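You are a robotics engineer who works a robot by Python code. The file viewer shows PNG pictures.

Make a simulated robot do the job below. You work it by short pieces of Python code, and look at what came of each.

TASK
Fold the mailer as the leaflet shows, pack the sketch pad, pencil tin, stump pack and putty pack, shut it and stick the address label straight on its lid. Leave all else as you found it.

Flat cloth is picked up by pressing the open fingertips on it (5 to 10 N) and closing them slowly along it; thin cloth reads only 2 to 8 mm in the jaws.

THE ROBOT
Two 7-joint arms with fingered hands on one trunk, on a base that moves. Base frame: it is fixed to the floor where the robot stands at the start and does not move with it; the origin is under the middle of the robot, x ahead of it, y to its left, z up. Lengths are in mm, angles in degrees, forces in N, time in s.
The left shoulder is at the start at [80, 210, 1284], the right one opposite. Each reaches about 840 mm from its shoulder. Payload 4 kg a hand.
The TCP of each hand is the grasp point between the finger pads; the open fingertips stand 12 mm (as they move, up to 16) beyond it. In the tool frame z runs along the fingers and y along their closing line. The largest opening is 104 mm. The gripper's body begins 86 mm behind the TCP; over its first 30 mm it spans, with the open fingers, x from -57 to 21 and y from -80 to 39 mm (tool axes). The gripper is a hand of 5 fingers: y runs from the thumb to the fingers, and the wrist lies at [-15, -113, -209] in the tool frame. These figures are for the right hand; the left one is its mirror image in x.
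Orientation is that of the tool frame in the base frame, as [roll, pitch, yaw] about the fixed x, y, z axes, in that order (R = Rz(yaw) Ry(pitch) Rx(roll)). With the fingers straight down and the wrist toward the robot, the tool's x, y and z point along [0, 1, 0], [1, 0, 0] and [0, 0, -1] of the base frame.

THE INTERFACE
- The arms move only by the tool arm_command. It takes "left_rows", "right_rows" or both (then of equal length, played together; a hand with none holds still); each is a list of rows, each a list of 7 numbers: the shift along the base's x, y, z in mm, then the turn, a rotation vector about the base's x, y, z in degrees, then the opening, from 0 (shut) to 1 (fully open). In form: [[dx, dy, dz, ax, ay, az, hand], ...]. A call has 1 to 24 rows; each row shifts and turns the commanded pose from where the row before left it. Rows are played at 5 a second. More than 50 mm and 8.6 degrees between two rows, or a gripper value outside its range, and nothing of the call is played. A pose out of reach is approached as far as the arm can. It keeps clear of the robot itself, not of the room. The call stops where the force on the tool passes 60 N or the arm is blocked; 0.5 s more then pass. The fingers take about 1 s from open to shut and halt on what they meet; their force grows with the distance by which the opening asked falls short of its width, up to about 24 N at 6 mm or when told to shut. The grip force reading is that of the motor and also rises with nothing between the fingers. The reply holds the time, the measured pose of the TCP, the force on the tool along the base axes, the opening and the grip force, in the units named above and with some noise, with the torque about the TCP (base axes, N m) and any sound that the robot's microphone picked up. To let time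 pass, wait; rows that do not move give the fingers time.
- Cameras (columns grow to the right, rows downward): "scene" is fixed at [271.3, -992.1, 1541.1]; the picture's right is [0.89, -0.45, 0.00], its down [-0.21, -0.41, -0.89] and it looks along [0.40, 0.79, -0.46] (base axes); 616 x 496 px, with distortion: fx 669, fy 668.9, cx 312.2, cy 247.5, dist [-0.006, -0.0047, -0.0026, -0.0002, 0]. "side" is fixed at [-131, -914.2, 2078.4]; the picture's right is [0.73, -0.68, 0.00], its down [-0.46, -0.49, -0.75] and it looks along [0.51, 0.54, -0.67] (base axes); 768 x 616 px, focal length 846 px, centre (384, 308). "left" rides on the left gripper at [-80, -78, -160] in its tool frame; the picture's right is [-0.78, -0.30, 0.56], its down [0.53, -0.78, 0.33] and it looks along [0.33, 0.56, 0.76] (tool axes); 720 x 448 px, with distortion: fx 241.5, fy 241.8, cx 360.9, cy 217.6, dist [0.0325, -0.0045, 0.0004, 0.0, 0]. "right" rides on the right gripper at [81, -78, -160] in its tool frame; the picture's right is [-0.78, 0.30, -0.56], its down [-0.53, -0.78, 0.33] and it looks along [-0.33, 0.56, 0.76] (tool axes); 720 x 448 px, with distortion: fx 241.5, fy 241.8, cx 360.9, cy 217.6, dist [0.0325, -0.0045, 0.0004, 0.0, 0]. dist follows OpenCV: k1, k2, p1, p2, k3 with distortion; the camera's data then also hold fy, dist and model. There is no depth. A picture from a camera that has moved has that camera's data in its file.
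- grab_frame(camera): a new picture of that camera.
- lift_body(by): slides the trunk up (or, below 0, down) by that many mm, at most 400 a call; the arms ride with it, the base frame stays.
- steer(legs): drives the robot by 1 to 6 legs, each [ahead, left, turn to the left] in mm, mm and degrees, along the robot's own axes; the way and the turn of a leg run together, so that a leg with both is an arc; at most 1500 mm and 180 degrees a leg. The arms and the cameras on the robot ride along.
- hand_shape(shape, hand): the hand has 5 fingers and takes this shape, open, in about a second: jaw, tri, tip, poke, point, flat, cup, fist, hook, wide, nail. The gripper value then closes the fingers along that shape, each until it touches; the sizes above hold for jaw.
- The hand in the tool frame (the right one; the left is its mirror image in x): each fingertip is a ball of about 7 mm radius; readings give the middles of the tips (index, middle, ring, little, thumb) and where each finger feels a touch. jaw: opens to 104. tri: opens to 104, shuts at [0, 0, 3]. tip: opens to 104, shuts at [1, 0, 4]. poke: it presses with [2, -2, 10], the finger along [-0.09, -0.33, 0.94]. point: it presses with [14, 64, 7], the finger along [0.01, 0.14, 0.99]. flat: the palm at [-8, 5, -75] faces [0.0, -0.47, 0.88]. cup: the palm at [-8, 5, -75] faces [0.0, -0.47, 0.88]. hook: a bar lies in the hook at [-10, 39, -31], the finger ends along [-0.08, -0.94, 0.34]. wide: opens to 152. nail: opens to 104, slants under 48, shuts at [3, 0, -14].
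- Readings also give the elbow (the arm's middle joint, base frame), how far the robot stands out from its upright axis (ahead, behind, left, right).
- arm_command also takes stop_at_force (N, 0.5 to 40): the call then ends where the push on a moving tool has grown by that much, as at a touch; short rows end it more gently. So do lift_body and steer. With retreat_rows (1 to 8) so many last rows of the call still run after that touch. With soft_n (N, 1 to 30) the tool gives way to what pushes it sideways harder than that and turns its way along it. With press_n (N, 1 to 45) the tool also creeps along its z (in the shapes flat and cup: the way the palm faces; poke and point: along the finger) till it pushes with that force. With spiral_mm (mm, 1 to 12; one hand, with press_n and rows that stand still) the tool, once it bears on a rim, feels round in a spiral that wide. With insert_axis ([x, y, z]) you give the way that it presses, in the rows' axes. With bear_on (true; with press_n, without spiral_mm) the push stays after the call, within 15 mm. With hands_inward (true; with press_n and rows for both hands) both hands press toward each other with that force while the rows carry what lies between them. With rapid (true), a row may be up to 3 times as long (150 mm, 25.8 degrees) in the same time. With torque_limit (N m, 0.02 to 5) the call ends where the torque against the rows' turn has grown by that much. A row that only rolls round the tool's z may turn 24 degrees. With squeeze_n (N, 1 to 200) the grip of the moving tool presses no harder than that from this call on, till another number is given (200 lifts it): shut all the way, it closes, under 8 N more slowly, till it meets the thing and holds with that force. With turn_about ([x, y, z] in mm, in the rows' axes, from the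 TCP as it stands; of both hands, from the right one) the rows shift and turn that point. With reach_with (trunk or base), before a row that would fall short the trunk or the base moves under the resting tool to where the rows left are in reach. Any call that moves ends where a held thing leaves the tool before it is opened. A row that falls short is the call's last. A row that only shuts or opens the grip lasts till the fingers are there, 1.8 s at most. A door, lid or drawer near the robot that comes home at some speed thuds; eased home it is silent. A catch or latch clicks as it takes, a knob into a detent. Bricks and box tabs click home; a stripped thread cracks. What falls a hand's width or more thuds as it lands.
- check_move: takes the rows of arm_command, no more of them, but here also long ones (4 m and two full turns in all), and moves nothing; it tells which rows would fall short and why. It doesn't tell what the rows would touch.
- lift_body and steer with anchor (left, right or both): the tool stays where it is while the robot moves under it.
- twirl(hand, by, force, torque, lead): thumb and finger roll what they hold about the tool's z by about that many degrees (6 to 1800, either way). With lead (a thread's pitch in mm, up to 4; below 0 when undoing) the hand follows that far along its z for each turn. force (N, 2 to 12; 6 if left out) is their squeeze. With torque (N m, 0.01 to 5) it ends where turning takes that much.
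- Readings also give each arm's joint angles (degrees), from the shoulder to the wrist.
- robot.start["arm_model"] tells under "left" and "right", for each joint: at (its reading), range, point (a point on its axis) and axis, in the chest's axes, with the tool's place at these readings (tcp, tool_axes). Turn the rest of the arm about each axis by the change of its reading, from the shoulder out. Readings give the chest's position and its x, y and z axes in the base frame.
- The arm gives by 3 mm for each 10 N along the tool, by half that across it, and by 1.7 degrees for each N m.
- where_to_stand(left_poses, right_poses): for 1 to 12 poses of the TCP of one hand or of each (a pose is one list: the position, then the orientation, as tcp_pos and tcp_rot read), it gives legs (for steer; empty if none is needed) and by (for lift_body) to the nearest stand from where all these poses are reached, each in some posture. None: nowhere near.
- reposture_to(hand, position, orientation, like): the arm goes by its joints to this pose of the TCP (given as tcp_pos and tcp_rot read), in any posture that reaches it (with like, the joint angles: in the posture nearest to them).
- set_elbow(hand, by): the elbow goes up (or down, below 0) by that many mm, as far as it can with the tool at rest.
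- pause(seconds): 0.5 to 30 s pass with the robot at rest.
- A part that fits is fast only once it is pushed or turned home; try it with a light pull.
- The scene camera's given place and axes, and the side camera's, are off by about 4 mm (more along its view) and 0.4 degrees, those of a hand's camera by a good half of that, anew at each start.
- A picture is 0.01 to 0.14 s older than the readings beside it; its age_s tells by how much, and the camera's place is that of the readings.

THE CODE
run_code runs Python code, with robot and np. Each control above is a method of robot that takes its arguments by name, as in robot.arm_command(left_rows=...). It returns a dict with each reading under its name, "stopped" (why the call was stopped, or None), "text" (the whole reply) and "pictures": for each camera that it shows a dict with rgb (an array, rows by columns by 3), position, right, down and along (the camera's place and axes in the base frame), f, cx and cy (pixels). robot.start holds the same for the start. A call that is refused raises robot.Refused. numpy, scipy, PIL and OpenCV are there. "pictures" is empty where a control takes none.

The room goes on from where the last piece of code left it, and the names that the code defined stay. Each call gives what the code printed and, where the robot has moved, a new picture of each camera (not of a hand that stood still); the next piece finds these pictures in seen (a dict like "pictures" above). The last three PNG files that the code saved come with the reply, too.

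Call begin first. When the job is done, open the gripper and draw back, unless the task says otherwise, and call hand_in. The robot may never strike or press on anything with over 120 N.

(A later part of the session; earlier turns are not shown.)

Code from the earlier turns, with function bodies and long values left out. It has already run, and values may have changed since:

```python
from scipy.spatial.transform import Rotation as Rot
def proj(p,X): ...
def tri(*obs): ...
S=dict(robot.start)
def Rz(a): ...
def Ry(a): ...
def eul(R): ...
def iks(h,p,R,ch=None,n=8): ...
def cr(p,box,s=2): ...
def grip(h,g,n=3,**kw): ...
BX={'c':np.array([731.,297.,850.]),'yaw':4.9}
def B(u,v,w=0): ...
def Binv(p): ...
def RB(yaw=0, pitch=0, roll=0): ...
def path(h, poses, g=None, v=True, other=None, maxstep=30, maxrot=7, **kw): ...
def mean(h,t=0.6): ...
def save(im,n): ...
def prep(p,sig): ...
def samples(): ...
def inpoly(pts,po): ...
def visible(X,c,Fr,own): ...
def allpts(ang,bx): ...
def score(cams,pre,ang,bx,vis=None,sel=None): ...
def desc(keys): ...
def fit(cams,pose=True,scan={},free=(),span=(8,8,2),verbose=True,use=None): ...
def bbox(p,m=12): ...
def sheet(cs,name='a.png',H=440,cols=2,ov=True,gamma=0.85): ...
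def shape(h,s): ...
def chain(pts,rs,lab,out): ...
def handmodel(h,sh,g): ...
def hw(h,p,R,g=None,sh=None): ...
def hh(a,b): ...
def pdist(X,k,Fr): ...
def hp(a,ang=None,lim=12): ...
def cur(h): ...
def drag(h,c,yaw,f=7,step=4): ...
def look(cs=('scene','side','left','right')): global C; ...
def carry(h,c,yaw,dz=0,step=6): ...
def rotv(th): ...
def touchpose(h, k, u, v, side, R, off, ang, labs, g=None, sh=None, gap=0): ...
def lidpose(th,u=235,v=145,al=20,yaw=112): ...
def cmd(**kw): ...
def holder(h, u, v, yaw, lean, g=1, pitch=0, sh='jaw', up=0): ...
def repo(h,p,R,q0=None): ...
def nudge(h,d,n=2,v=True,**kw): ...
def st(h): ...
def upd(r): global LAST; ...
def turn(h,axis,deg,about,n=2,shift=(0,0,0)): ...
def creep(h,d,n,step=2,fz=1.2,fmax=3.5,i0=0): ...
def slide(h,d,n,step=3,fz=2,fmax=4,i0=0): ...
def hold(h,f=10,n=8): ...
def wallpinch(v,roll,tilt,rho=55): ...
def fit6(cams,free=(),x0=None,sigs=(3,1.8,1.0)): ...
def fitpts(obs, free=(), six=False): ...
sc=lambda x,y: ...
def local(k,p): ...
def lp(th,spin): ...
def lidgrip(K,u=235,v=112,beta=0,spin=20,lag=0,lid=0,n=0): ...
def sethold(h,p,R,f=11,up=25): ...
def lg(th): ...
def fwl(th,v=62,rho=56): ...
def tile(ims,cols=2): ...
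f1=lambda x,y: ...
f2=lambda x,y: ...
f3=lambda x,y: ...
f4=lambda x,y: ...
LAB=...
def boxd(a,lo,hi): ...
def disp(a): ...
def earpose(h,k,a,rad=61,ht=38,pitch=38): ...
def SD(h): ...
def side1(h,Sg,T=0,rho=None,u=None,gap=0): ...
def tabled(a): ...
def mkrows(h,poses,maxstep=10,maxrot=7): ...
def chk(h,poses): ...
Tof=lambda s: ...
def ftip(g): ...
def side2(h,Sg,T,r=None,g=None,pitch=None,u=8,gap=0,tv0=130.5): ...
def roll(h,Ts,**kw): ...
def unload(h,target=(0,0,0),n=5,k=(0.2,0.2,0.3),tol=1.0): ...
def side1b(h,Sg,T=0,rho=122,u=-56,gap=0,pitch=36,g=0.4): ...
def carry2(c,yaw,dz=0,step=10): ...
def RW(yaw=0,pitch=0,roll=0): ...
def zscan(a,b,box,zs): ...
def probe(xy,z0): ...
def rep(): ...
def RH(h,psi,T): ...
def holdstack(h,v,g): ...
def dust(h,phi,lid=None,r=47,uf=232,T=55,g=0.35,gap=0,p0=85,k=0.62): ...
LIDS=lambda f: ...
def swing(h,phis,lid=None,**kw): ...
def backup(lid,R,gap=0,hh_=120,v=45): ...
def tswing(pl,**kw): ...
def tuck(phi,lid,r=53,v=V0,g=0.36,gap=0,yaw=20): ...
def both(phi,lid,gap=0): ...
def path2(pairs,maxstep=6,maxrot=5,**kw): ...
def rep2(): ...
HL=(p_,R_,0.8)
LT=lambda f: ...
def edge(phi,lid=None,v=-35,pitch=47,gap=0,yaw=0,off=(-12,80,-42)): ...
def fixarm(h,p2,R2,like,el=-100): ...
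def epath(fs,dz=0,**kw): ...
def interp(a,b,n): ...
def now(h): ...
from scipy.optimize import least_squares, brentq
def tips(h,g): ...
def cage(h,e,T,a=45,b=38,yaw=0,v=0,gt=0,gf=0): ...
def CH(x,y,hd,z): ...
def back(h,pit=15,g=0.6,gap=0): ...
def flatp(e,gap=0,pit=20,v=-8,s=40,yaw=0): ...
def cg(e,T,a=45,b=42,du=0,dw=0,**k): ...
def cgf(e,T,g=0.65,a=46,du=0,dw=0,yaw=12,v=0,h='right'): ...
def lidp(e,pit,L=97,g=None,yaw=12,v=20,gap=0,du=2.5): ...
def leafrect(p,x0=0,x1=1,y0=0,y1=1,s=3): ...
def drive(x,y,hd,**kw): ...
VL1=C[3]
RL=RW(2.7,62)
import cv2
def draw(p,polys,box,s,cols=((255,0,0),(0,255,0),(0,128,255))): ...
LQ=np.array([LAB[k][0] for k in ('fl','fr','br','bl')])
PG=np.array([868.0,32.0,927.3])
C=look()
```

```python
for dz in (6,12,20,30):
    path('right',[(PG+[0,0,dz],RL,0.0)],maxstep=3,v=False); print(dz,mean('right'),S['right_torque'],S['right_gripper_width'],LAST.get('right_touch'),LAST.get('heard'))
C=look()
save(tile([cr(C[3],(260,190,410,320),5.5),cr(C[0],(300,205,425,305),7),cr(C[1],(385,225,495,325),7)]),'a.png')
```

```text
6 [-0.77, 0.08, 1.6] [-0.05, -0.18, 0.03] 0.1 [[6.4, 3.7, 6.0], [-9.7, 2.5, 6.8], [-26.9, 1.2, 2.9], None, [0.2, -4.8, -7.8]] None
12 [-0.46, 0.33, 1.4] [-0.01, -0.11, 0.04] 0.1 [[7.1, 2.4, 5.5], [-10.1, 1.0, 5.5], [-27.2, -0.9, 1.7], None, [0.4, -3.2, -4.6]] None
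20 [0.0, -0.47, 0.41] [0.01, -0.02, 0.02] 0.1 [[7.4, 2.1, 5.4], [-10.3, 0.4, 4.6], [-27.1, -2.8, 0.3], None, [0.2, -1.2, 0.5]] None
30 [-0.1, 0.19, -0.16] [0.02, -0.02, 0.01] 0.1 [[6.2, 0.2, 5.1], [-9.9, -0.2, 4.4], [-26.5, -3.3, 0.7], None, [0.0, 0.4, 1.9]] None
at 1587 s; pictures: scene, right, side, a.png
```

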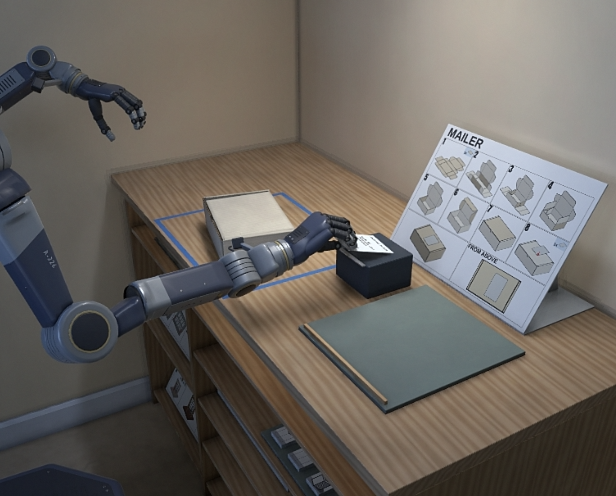

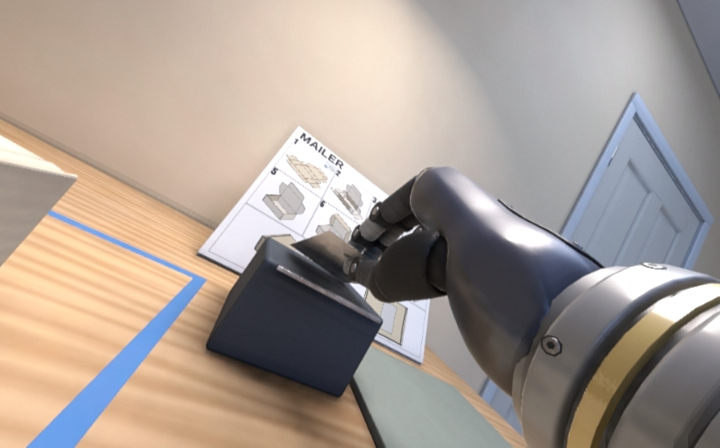

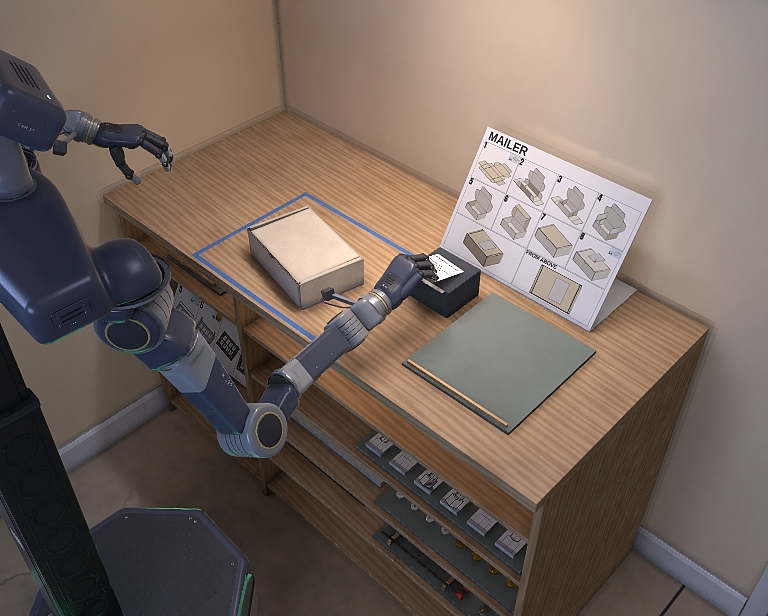

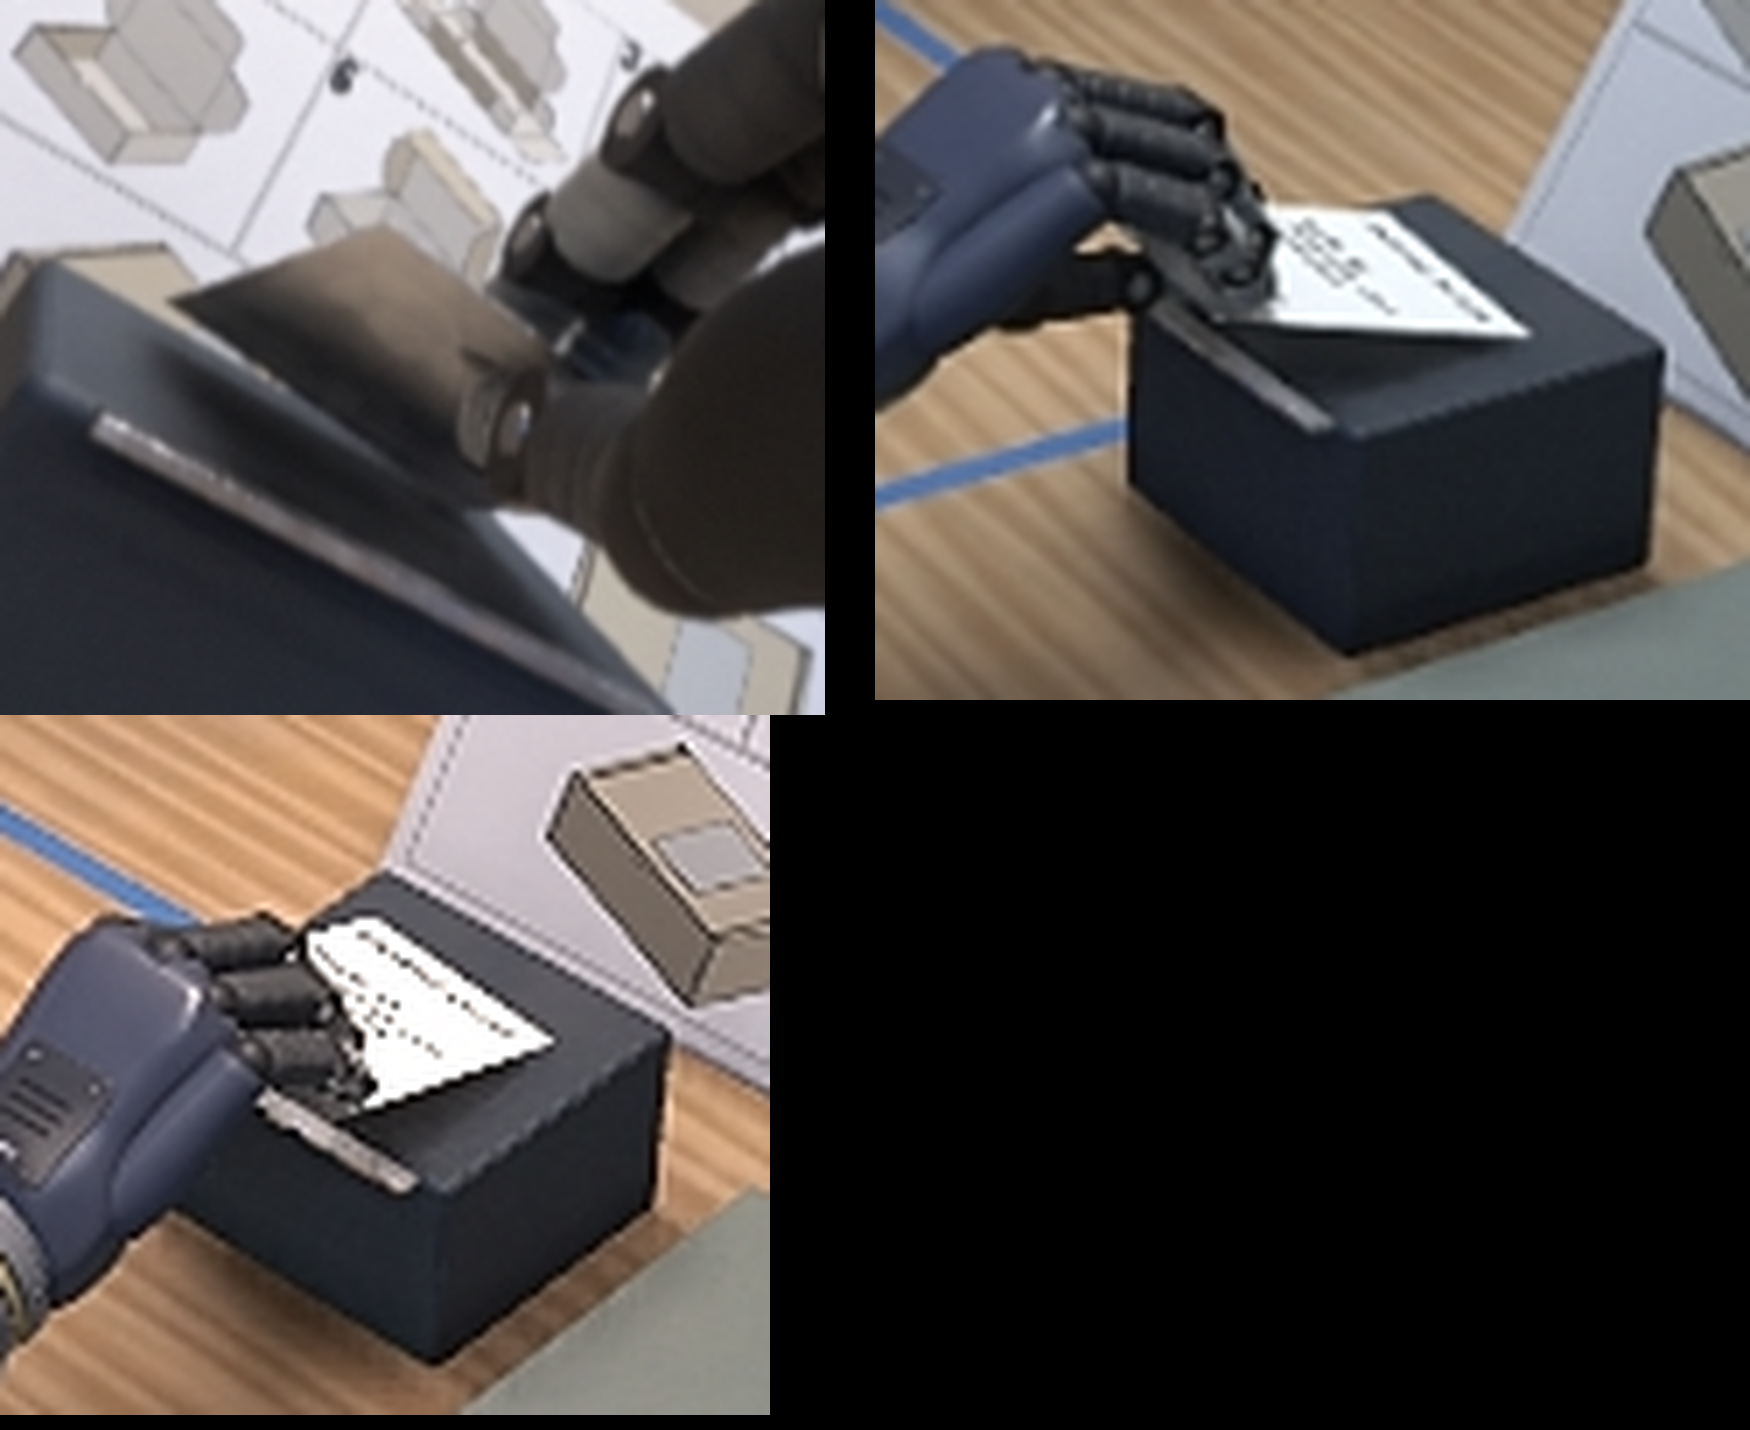

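```python
path('right',[(PG+[-3,0,45],RL,0.0),(PG+[-15,0,80],RL,0.0)],maxstep=5)
print(LAST.get('right_touch'))
path('right',[(np.array([790,90,1020.]),RL,0.0)],maxstep=10)
st('right')
C=look()
save(tile([cr(C[3],(260,190,410,320),5.5),cr(C[0],(240,160,365,260),7),cr(C[1],(325,185,435,285),7)]),'a.png')
```

```text
R p=[853.4, 33.5, 1008.1] rot=[118.1, 0.0, 92.5] F=[0.4, -1.2, 0.0] w=0.1 g=9.9
t=1590.0 stopped=None right_touch: [[6.7, 0.6, 4.4], [-8.6, -0.2, 3.3], [-26.9, -2.4, -0.3], -, [0.2, 0.0, 2.0]] | right joints allow a turn about the tool's z of: [320.0, -100.0]
[[6.7, 0.6, 4.4], [-8.6, -0.2, 3.3], [-26.9, -2.4, -0.3], None, [0.2, 0.0, 2.0]]
R p=[790.2, 88.0, 1019.4] rot=[118.0, -0.1, 92.5] F=[0.6, 0.1, 1.3] w=0.1 g=10.4
t=1592.1 stopped=None right_touch: [[6.1, 0.8, 3.1], [-11.2, -1.1, 3.2], [-26.8, -2.7, -0.5], -, [-0.3, -0.4, 3.1]] | right joints allow a turn about the tool's z of: [310.0, -110.0]
right [ 790.2   88.  1019.4] [118.0, -0.1, 92.5] F [-0.1, 0.19, -0.16] touch [[6.1, 0.8, 3.1], [-11.2, -1.1, 3.2], [-26.8, -2.7, -0.5], None, [-0.3, -0.4, 3.1]] tips [6.0, 6.2, 3.7] [-0.5, -5.1, 2.8] q [37.2, 12.1, -49.4, 94.4, 113.9, 11.8, -106.5]
at 1592 s; pictures: scene, right, side, a.png
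```

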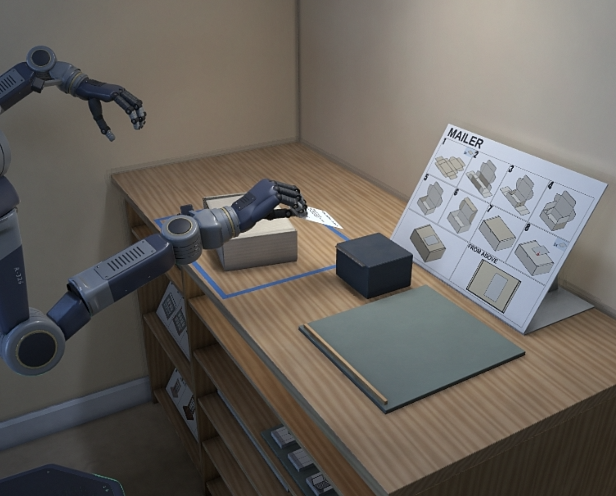

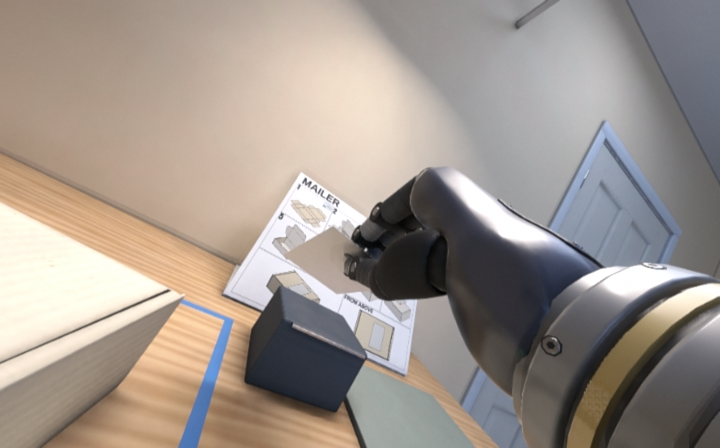

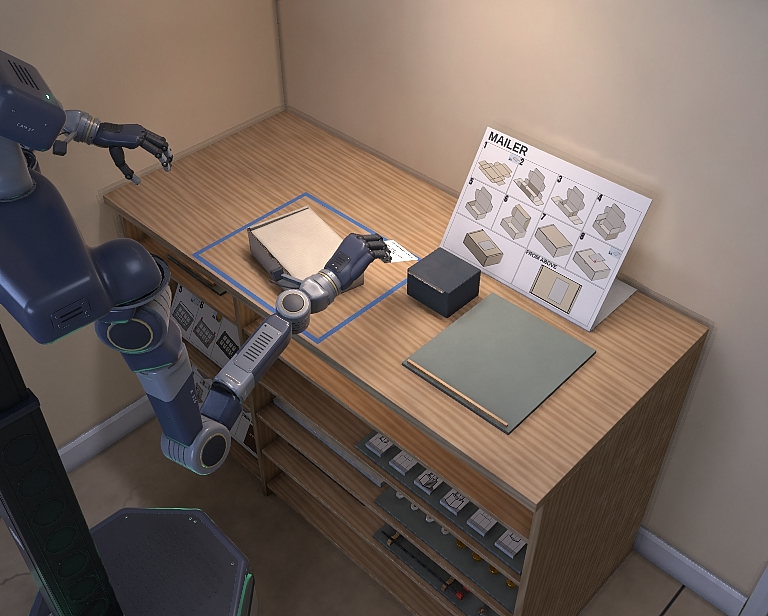

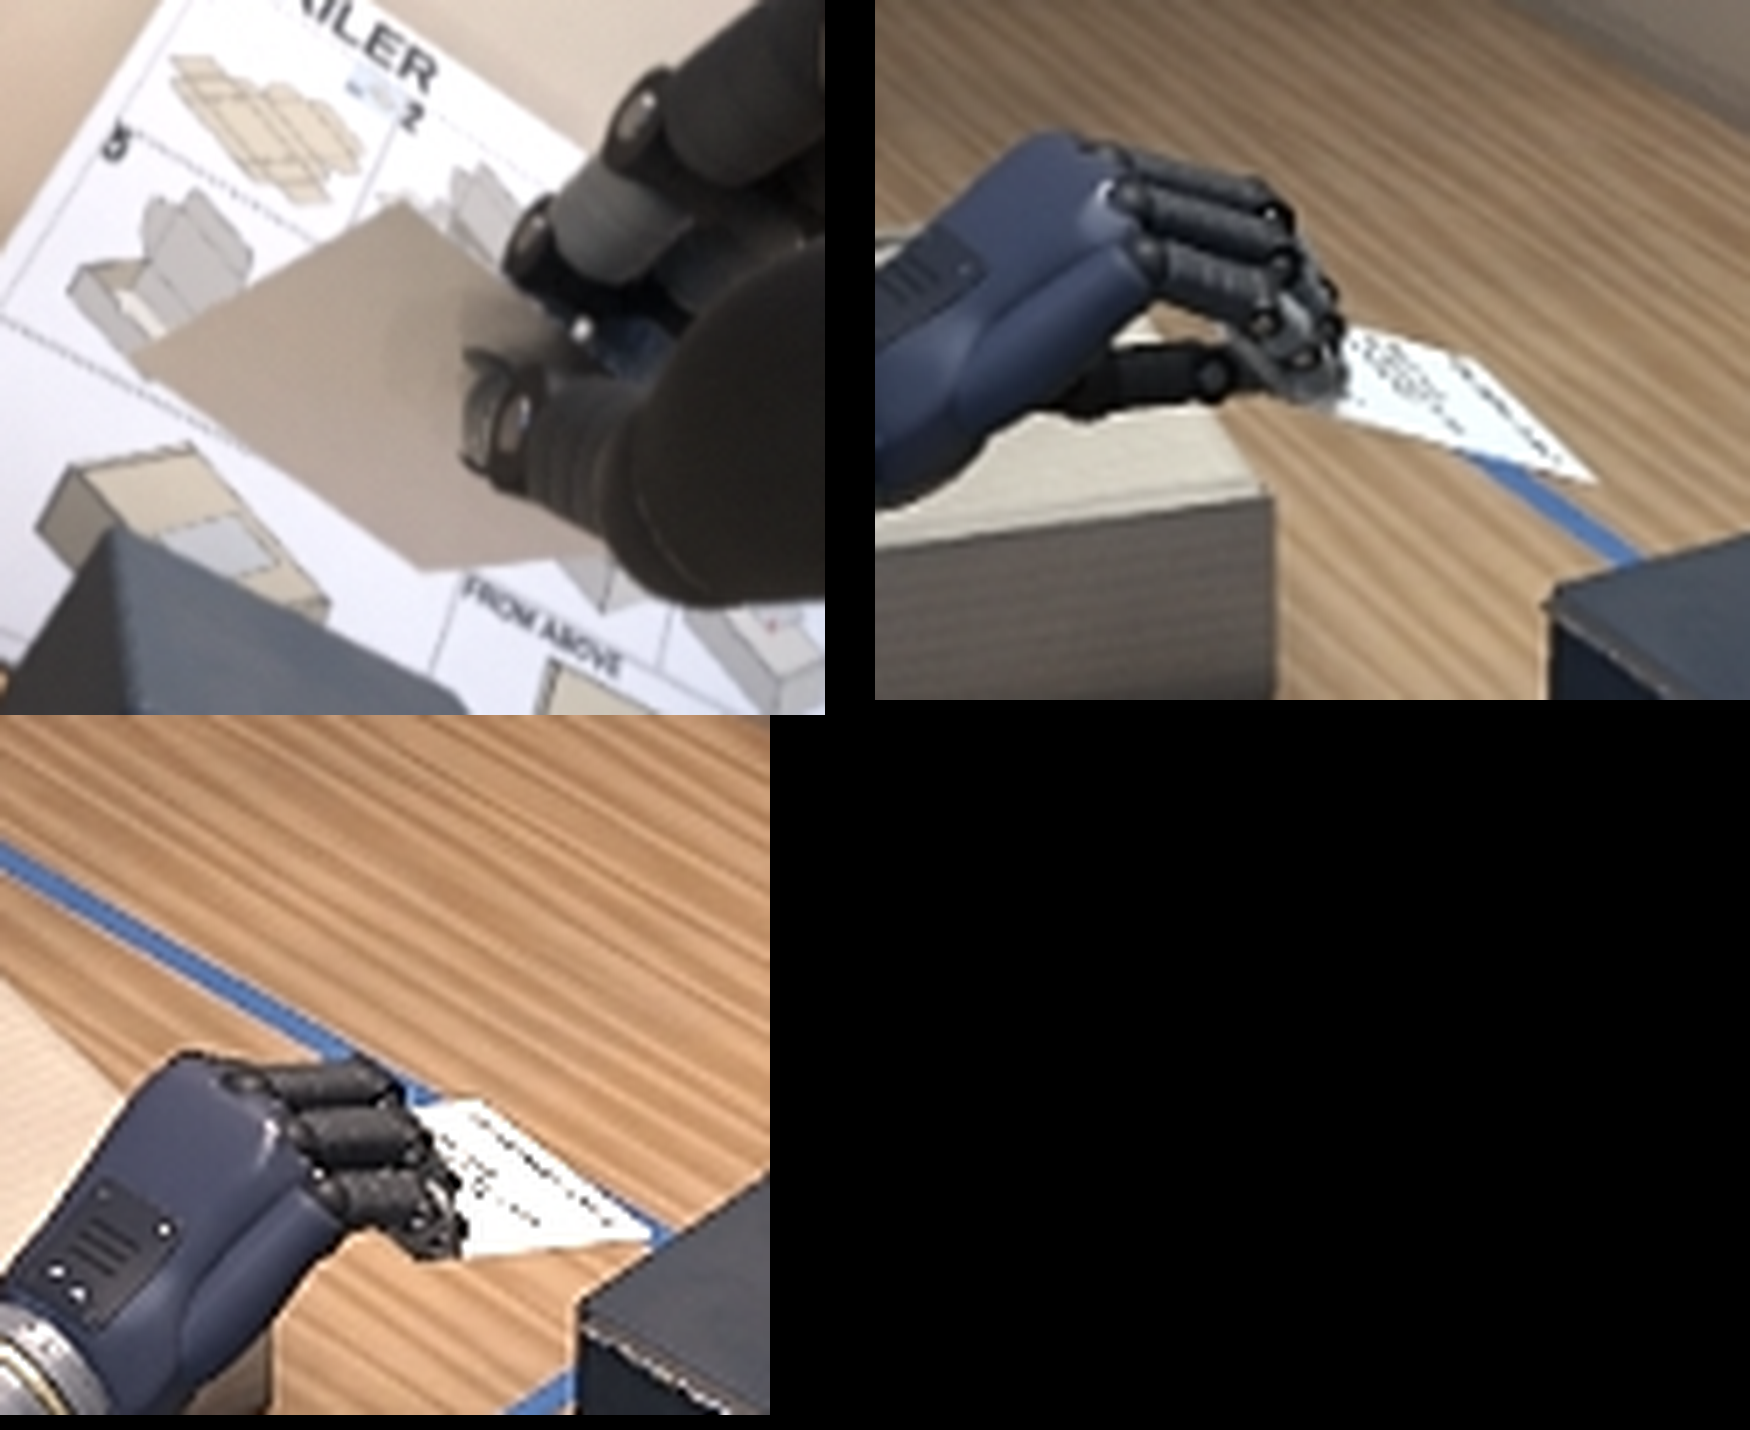

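```python
LW,LL=77.0,115.0
LC={'nl':(0,LW/2),'nr':(0,-LW/2),'fr':(LL,-LW/2),'fl':(LL,LW/2)}   # label frame: a along length, b to the left, c up
def labpts(o,Rl): return {k:o+Rl@np.array([a,b,0]) for k,(a,b) in LC.items()}
R0=np.array([[0,0,1],[1,0,0],[0,1,0.]]).T   # label axes in tool frame: a=z, b=x, c=y
def fitlab(obs,ps,touch=None,x0=None):
    def f(x):
        o=x[:3]; Rl=Rot.from_rotvec(np.radians(x[3:])).as_matrix()@R0
        Q=labpts(ps[0]+ps[1]@o,ps[1]@Rl); r=[]
        for cam,k,uv,w in obs: r+=list(w*(np.asarray(proj(cam,Q[k][None]))[0,:2]-uv))
        if touch:
            for t in touch: r.append(1.0*((np.array(t)-o)@Rl[:,2]))
        return r
    s=least_squares(f,[0,0,-20,0,0,0] if x0 is None else x0); print(np.round(s.x,1),np.round(s.fun,1))
    return s.x[:3],Rot.from_rotvec(np.radians(s.x[3:])).as_matrix()@R0
h5=0.5
obs=[(C[3],'nl',np.array([333.1,226.9])-h5,1),(C[3],'fl',np.array([283.3,254.9])-h5,1),(C[3],'fr',np.array([336.7,294.2])-h5,1),
     (C[0],'fr',np.array([343.1,229.1])-h5,0.7),(C[0],'fl',np.array([324.7,211.0])-h5,0.7),(C[1],'fl',np.array([393.3,240.0])-h5,0.7),(C[1],'fr',np.array([418.6,259.7])-h5,0.7)]
tch=[[6.4,0.7,3.7],[-10,-0.7,3.3],[-26.8,-2.6,-0.4],[0,-0.2,2.5]]
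ps=now('right'); LO,LR=fitlab(obs,ps,tch)
Q=labpts(ps[0]+ps[1]@LO,ps[1]@LR); print({k:v.round(1) for k,v in Q.items()})
Qs=[np.array([Q[k] for k in ('nl','nr','fr','fl')])]
save(tile([draw(C[3],Qs,np.array((260,190,410,320)),5.5),draw(C[0],Qs,np.array((240,160,365,260)),7),draw(C[1],Qs,np.array((325,185,435,285)),7)]),'a.png')
```

```text
[ -0.9  -0.7 -16.9  -2.4   1.    6.9] [ 0.1 -0.  -0.5  0.2  0.5  0.1  0.4 -0.2  0.6 -0.1 -0.3 -0.3 -0.4 -0.6
 -0.3  0.3  0.6 -0.4]
{'nl': array([ 774.8,  124.6, 1031.2]), 'nr': array([ 775.2,   48.1, 1022.2]), 'fr': array([878.8,  54.4, 972.7]), 'fl': array([878.4, 130.9, 981.7])}
at 1592 s; pictures: a.png
```

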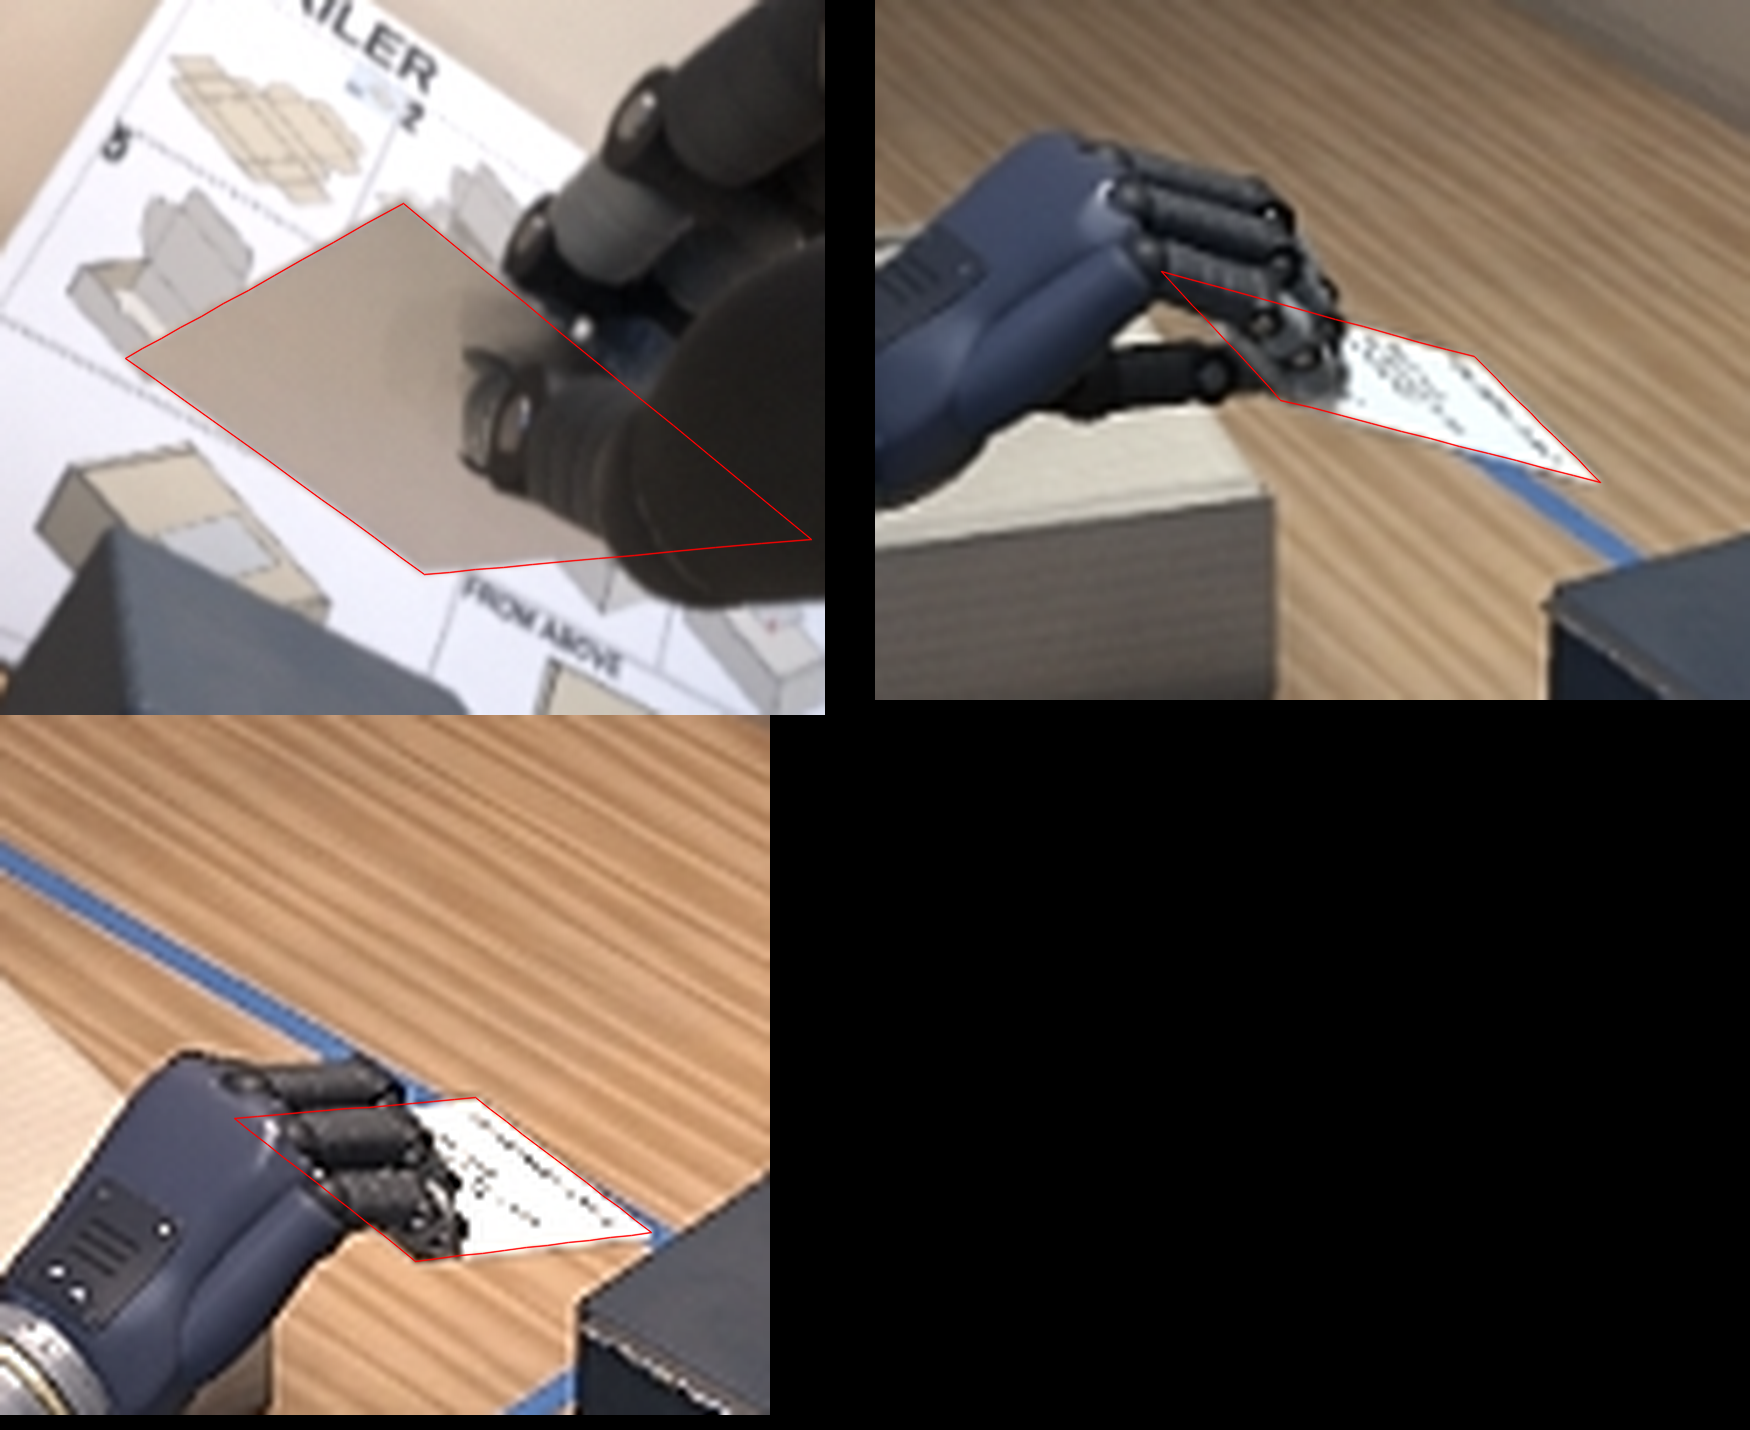

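```python
WL=75.2; UF=59.0; VL=-20.0
def placep(slope,gap=0,du=0,dv=0,dyaw=0,g=0.0):
    Rl=Rz(BX['yaw']+dyaw)@Ry(slope)
    far=B(UF+du,VL+dv,WL+gap); o=far-Rl@np.array([LL,0,0])
    R=Rl@LR.T
    return (o-R@LO,R,g)
def pinp(u=47,gap=0,lean=10,g=0.22,pit=0,slope=15,v=None):
    R=RB(-90,pit)@Ry(lean); t=tips('left',g); m=(t['index']+t['thumb'])/2
    X=B(u,VL if v is None else v,WL+(UF-u)*np.tan(np.radians(slope))+7.5+gap)
    return (X-R@m,R,g)
print((RB(-90,0)@Ry(27)).round(2), HL[1].round(2))
for sl in (25,20,15):
    ps=placep(sl); print(sl,Binv(ps[0]),eul(ps[1]),hp(hw('right',*ps,'jaw'),lim=15))
ps=placep(20)
for lean in (0,10,20):
    pl_=pinp(lean=lean); print(lean,Binv(pl_[0]),hp(hw('left',*pl_,'jaw'),lim=10),hh(hw('left',*pl_,'jaw'),hw('right',*ps,'jaw')))
pl_=pinp(lean=12)
for c in ((160,400,-15,1230),(180,420,-25,1230),(170,460,-25,1230),(150,400,-10,1230),(190,480,-35,1230)):
    ch=CH(*c); print(c)
    for h,p,R in (('right',ps[0],ps[1]),('right',ps[0]+[-60,10,20],ps[1]),('left',pl_[0],pl_[1]),('left',pl_[0]+[0,20,80],pl_[1])):
        r=iks(h,p,R,ch); print('  ',h,[(x[0].round(0).tolist(),x[2],x[3].tolist()) for x in r[:1]])
```

```text
[[ 0.88 -0.17  0.45]
 [-0.15 -0.99 -0.08]
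 [ 0.45  0.   -0.89]] [[ 0.88 -0.16  0.45]
 [-0.14 -0.99 -0.07]
 [ 0.45  0.   -0.89]]
25 [-29.9 -19.3 116.6] [117.58, 6.61, 82.46] 
20 [-33.2 -19.3 108.6] [112.55, 6.77, 81.87] 
15 [-35.7 -19.3 100.5] [107.51, 6.88, 81.28] F/thumb:7 T/thumb:8 lid/thumb:8 table/wrist:10
0 [ 50.  -20.4  89.4] lid/index:3 lid/middle:3 lid/thumb:4 lid/ring:6 K/ring:7 (58.6, 'index', 'ring')
10 [ 49.3 -20.4  89.9] lid/index:3 lid/thumb:4 lid/middle:5 (51.1, 'index', 'ring')
20 [ 48.6 -20.4  90.2] lid/index:2 lid/thumb:5 lid/middle:8 (41.5, 'index', 'ring')
(160, 400, -15, 1230)
   right [([12.0, 43.0, -99.0, 74.0, -67.0, -71.0, 108.0], 44.1, [357.0, 65.0, 1015.0])]
   right [([20.0, 39.0, -105.0, 87.0, -70.0, -76.0, 99.0], 38.9, [330.0, 51.0, 1002.0])]
   left [([15.0, 82.0, -92.0, 37.0, 119.0, -58.0, -78.0], 35.1, [586.0, 601.0, 1188.0])]
   left [([19.0, 90.0, -90.0, 43.0, 120.0, -64.0, -72.0], 34.3, [586.0, 626.0, 1229.0])]
(180, 420, -25, 1230)
   right [([4.0, 41.0, -93.0, 71.0, 108.0, 64.0, -71.0], 51.1, [325.0, 84.0, 1005.0])]
   right [([13.0, 36.0, -101.0, 86.0, -74.0, -68.0, 100.0], 46.2, [291.0, 69.0, 991.0])]
   left [([25.0, 59.0, -46.0, 57.0, 67.0, -76.0, -66.0], 39.3, [590.0, 593.0, 1066.0])]
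   left [([26.0, 65.0, -41.0, 62.0, 68.0, -86.0, -61.0], 29.1, [605.0, 597.0, 1091.0])]
(170, 460, -25, 1230)
   right [([11.0, 44.0, -98.0, 72.0, 108.0, 62.0, -66.0], 49.4, [312.0, 98.0, 1017.0])]
   right [([21.0, 41.0, -106.0, 87.0, -72.0, -66.0, 104.0], 41.1, [278.0, 80.0, 1008.0])]
   left [([22.0, 68.0, -61.0, 48.0, 81.0, -66.0, -65.0], 45.9, [605.0, 622.0, 1111.0])]
   left [([22.0, 71.0, -48.0, 54.0, 73.0, -79.0, -60.0], 35.6, [608.0, 620.0, 1119.0])]
(150, 400, -10, 1230)
   right [([18.0, 45.0, -103.0, 76.0, -65.0, -74.0, 108.0], 41.2, [370.0, 60.0, 1022.0])]
   right [([25.0, 42.0, -109.0, 89.0, -68.0, -80.0, 100.0], 35.4, [346.0, 47.0, 1011.0])]
   left [([1.0, 82.0, -90.0, 20.0, 122.0, -63.0, -86.0], 17.8, [559.0, 566.0, 1187.0])]
   left [([7.0, 90.0, -90.0, 28.0, 122.0, -68.0, -79.0], 26.2, [563.0, 597.0, 1229.0])]
(190, 480, -35, 1230)
   right [([2.0, 42.0, -92.0, 68.0, 103.0, 54.0, -64.0], 55.3, [282.0, 125.0, 1010.0])]
   right [([14.0, 39.0, -101.0, 85.0, 104.0, 58.0, -74.0], 45.8, [243.0, 106.0, 999.0])]
   left [([28.0, 53.0, -36.0, 64.0, 56.0, -80.0, -61.0], 35.4, [603.0, 594.0, 1037.0])]
   left [([32.0, 61.0, -38.0, 69.0, 62.0, -88.0, -55.0], 27.4, [629.0, 608.0, 1072.0])]
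at 1592 s; pictures: none, as the robot has not moved
```

```python
drive(175,430,-25)
st('right'); st('left'); print(LAST.get('right_touch'))
hov=placep(20,gap=45)
mid=(np.array([700,170,1030.]),hov[1],0.0)
seq=interp(now('right'),mid,4)+interp(mid,hov,4)
chk('right',seq)
LOBS=(B(40,110,200),RB(-80,20)@Ry(12),0.22)
sl=interp(now('left'),LOBS,4)
for s in sl: print(hp(hw('left',*s,'jaw'),lim=30),hh(hw('left',*s,'jaw'),hw('right',*hov,'jaw')))
chk('left',sl)
```

```text
None [174.9, 428.5, -24.6] [177.8, 435.3, 1230.7]
right [ 682.2   30.  1018.5] [118.1, 0.0, 67.4] F [-0.1, 0.19, -0.16] touch [[6.8, 1.0, 3.8], [-9.7, -0.6, 3.1], [-25.5, -3.3, 0.0], None, [-0.5, 0.1, 3.4]] tips [6.0, 6.2, 3.7] [-0.5, -5.1, 2.8] q [37.2, 12.1, -49.4, 94.5, 114.0, 11.9, -106.6]
left [ 698.8  566.6 1070.6] [155.0, -0.2, 25.6] F [-0.11, -0.36, 0.14] touch None tips [-4.9, 38.4, 4.1] [0.1, -39.0, 2.9] q [99.3, 58.1, -66.6, 105.7, 104.7, -72.0, -43.3]
[[6.8, 1.0, 3.8], [-9.7, -0.6, 3.1], [-25.5, -3.3, 0.0], None, [-0.5, 0.1, 3.4]]
every row is in reach
right fingertips at the last pose, as now bent (base frame): [[747.0, 305.0, 1008.0], [743.0, 288.0, 1009.0], [738.0, 273.0, 1010.0], [725.0, 259.0, 1018.0], [741.0, 298.0, 999.0]]
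 (161.8, 'index', 'index')
 (137.0, 'index', 'index')
 (117.9, 'index', 'index')
 (108.9, 'index', 'index')
every row is in reach
left fingertips at the last pose, as now bent (base frame): [[831.0, 377.0, 1058.0], [847.0, 379.0, 1062.0], [862.0, 381.0, 1068.0], [874.0, 383.0, 1083.0], [836.0, 451.0, 1034.0]]
at 1594 s; pictures: scene, right, left, side
```

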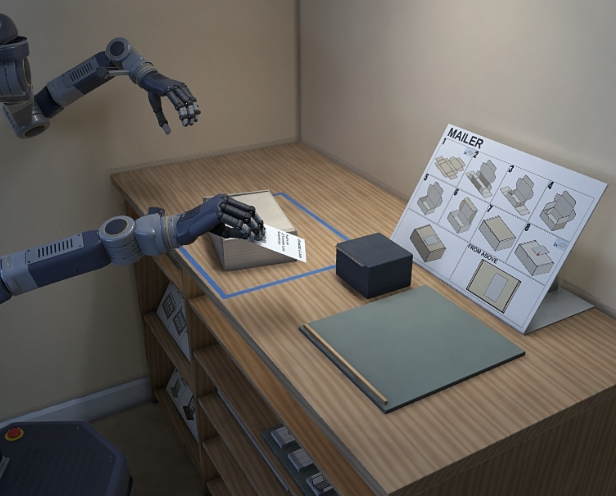

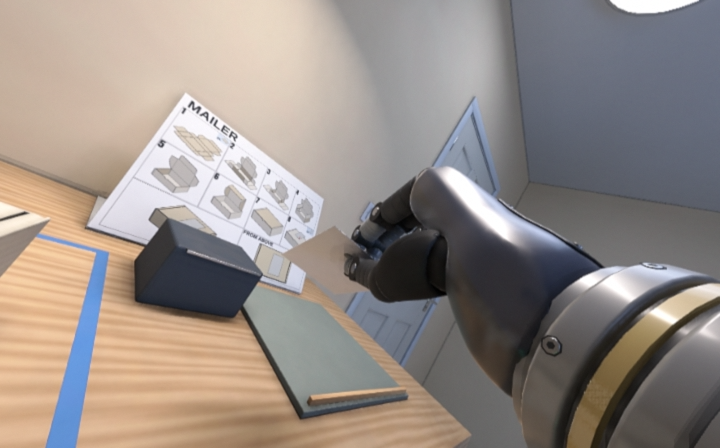

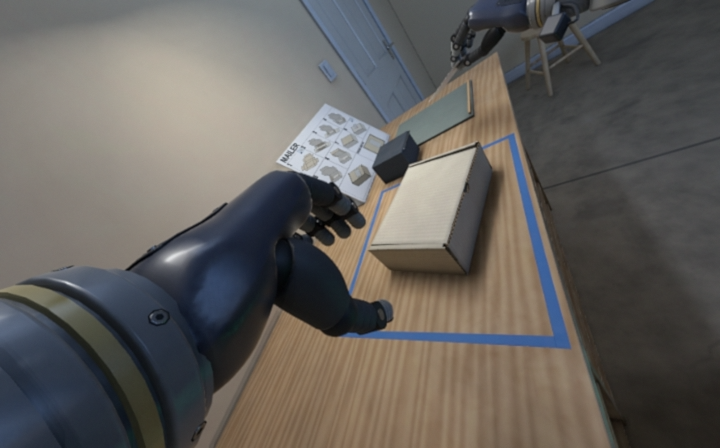

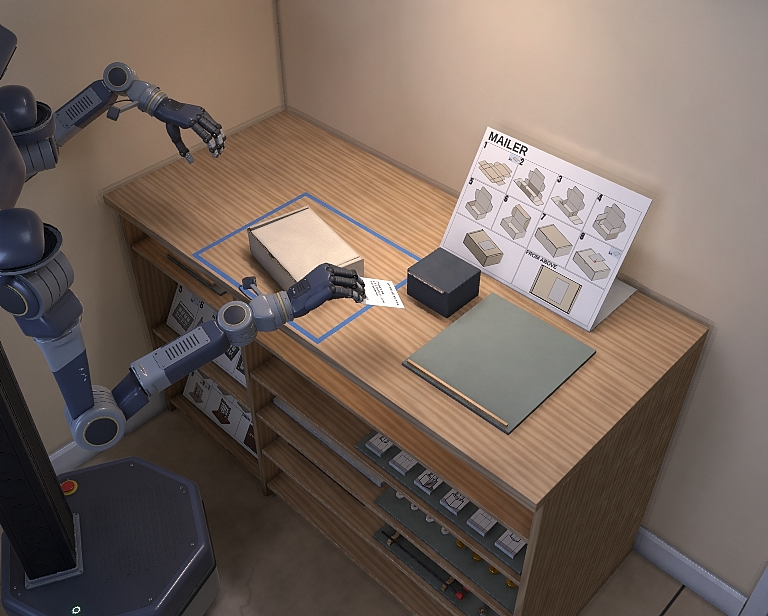

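```python
path('right',seq,maxstep=20); st('right'); print(S['right_elbow'])
path('left',sl); st('left')
def labnow():
    ps=now('right'); Q=labpts(ps[0]+ps[1]@LO,ps[1]@LR); return np.array([Q[k] for k in ('nl','nr','fr','fl')])
def lidq(): return np.array([B(-77.5,110.5,73.5),B(-77.5,-110.5,73.5),B(80,-110.5,75.5),B(80,110.5,75.5)])
def tgtq(): return np.array([B(UF-LL,VL+LW/2,WL),B(UF-LL,VL-LW/2,WL),B(UF,VL-LW/2,WL),B(UF,VL+LW/2,WL)])
def autobox(p,pts,m=15):
    uv=np.asarray(proj(p,pts))[:,:2]; H,W=p['rgb'].shape[:2]
    return np.array([max(0,int(uv[:,0].min()-m)),max(0,int(uv[:,1].min()-m)),min(W,int(uv[:,0].max()+m)),min(H,int(uv[:,1].max()+m))])
def showlab(C,held=True,name='a.png',Hh=560):
    ims=[]
    for p in C:
        pol=([labnow()] if held else [tgtq()])+[lidq()]+([tgtq()] if held else [])
        bx=autobox(p,np.concatenate(pol)); s=min(Hh/(bx[3]-bx[1]),850/(bx[2]-bx[0]))
        ims.append(draw(p,pol,bx,s))
    save(tile(ims),name)
C=look(); showlab(C); print([Binv(x) for x in labnow()])
```

```text
R p=[739.5, 299.9, 1003.4] rot=[112.6, 6.6, 81.9] F=[-0.3, 0.3, -0.6] w=0.1 g=9.9
t=1597.9 stopped=None right_touch: [[5.9, 0.6, 3.3], [-9.9, -0.3, 3.0], [-26.1, -3.7, -0.2], -, [-0.8, -0.4, 2.7]] | right joints allow a turn about the tool's z of: [270.0, -30.0]
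right [ 739.5  299.9 1003.4] [112.6, 6.6, 81.9] F [-0.1, 0.19, -0.16] touch [[5.9, 0.6, 3.3], [-9.9, -0.3, 3.0], [-26.1, -3.7, -0.2], None, [-0.8, -0.4, 2.7]] tips [6.0, 6.2, 3.7] [-0.5, -5.1, 2.8] q [-1.4, 22.0, -55.6, 80.2, 88.4, 38.8, -83.0]
[247.8, 154.8, 947.0]
L p=[835.8, 415.8, 1048.0] rot=[159.8, -11.1, 4.5] F=[0.1, -1.1, -0.6] w=23.0 g=0.1
t=1600.0 stopped=None right_touch: [[6.6, 2.1, 3.2], [-9.3, 0.4, 3.1], [-27.1, -2.5, 0.5], -, [-0.2, 0.4, 1.5]] | left joints allow a turn about the tool's z of: [110.0, -220.0]
left [ 835.8  415.8 1048. ] [159.8, -11.1, 4.5] F [-0.11, -0.36, 0.14] touch None tips [-6.3, 12.1, 2.3] [-0.4, -7.8, 0.0] q [56.2, 69.7, -64.1, 70.4, 104.7, -66.3, -64.9]
[array([-49.8,  17.2, 159.4]), array([-49.6, -59.8, 159. ]), array([ 58.4, -59.4, 119.6]), array([ 58.2,  17.6, 119.9])]
at 1600 s; pictures: scene, right, left, side, a.png
```

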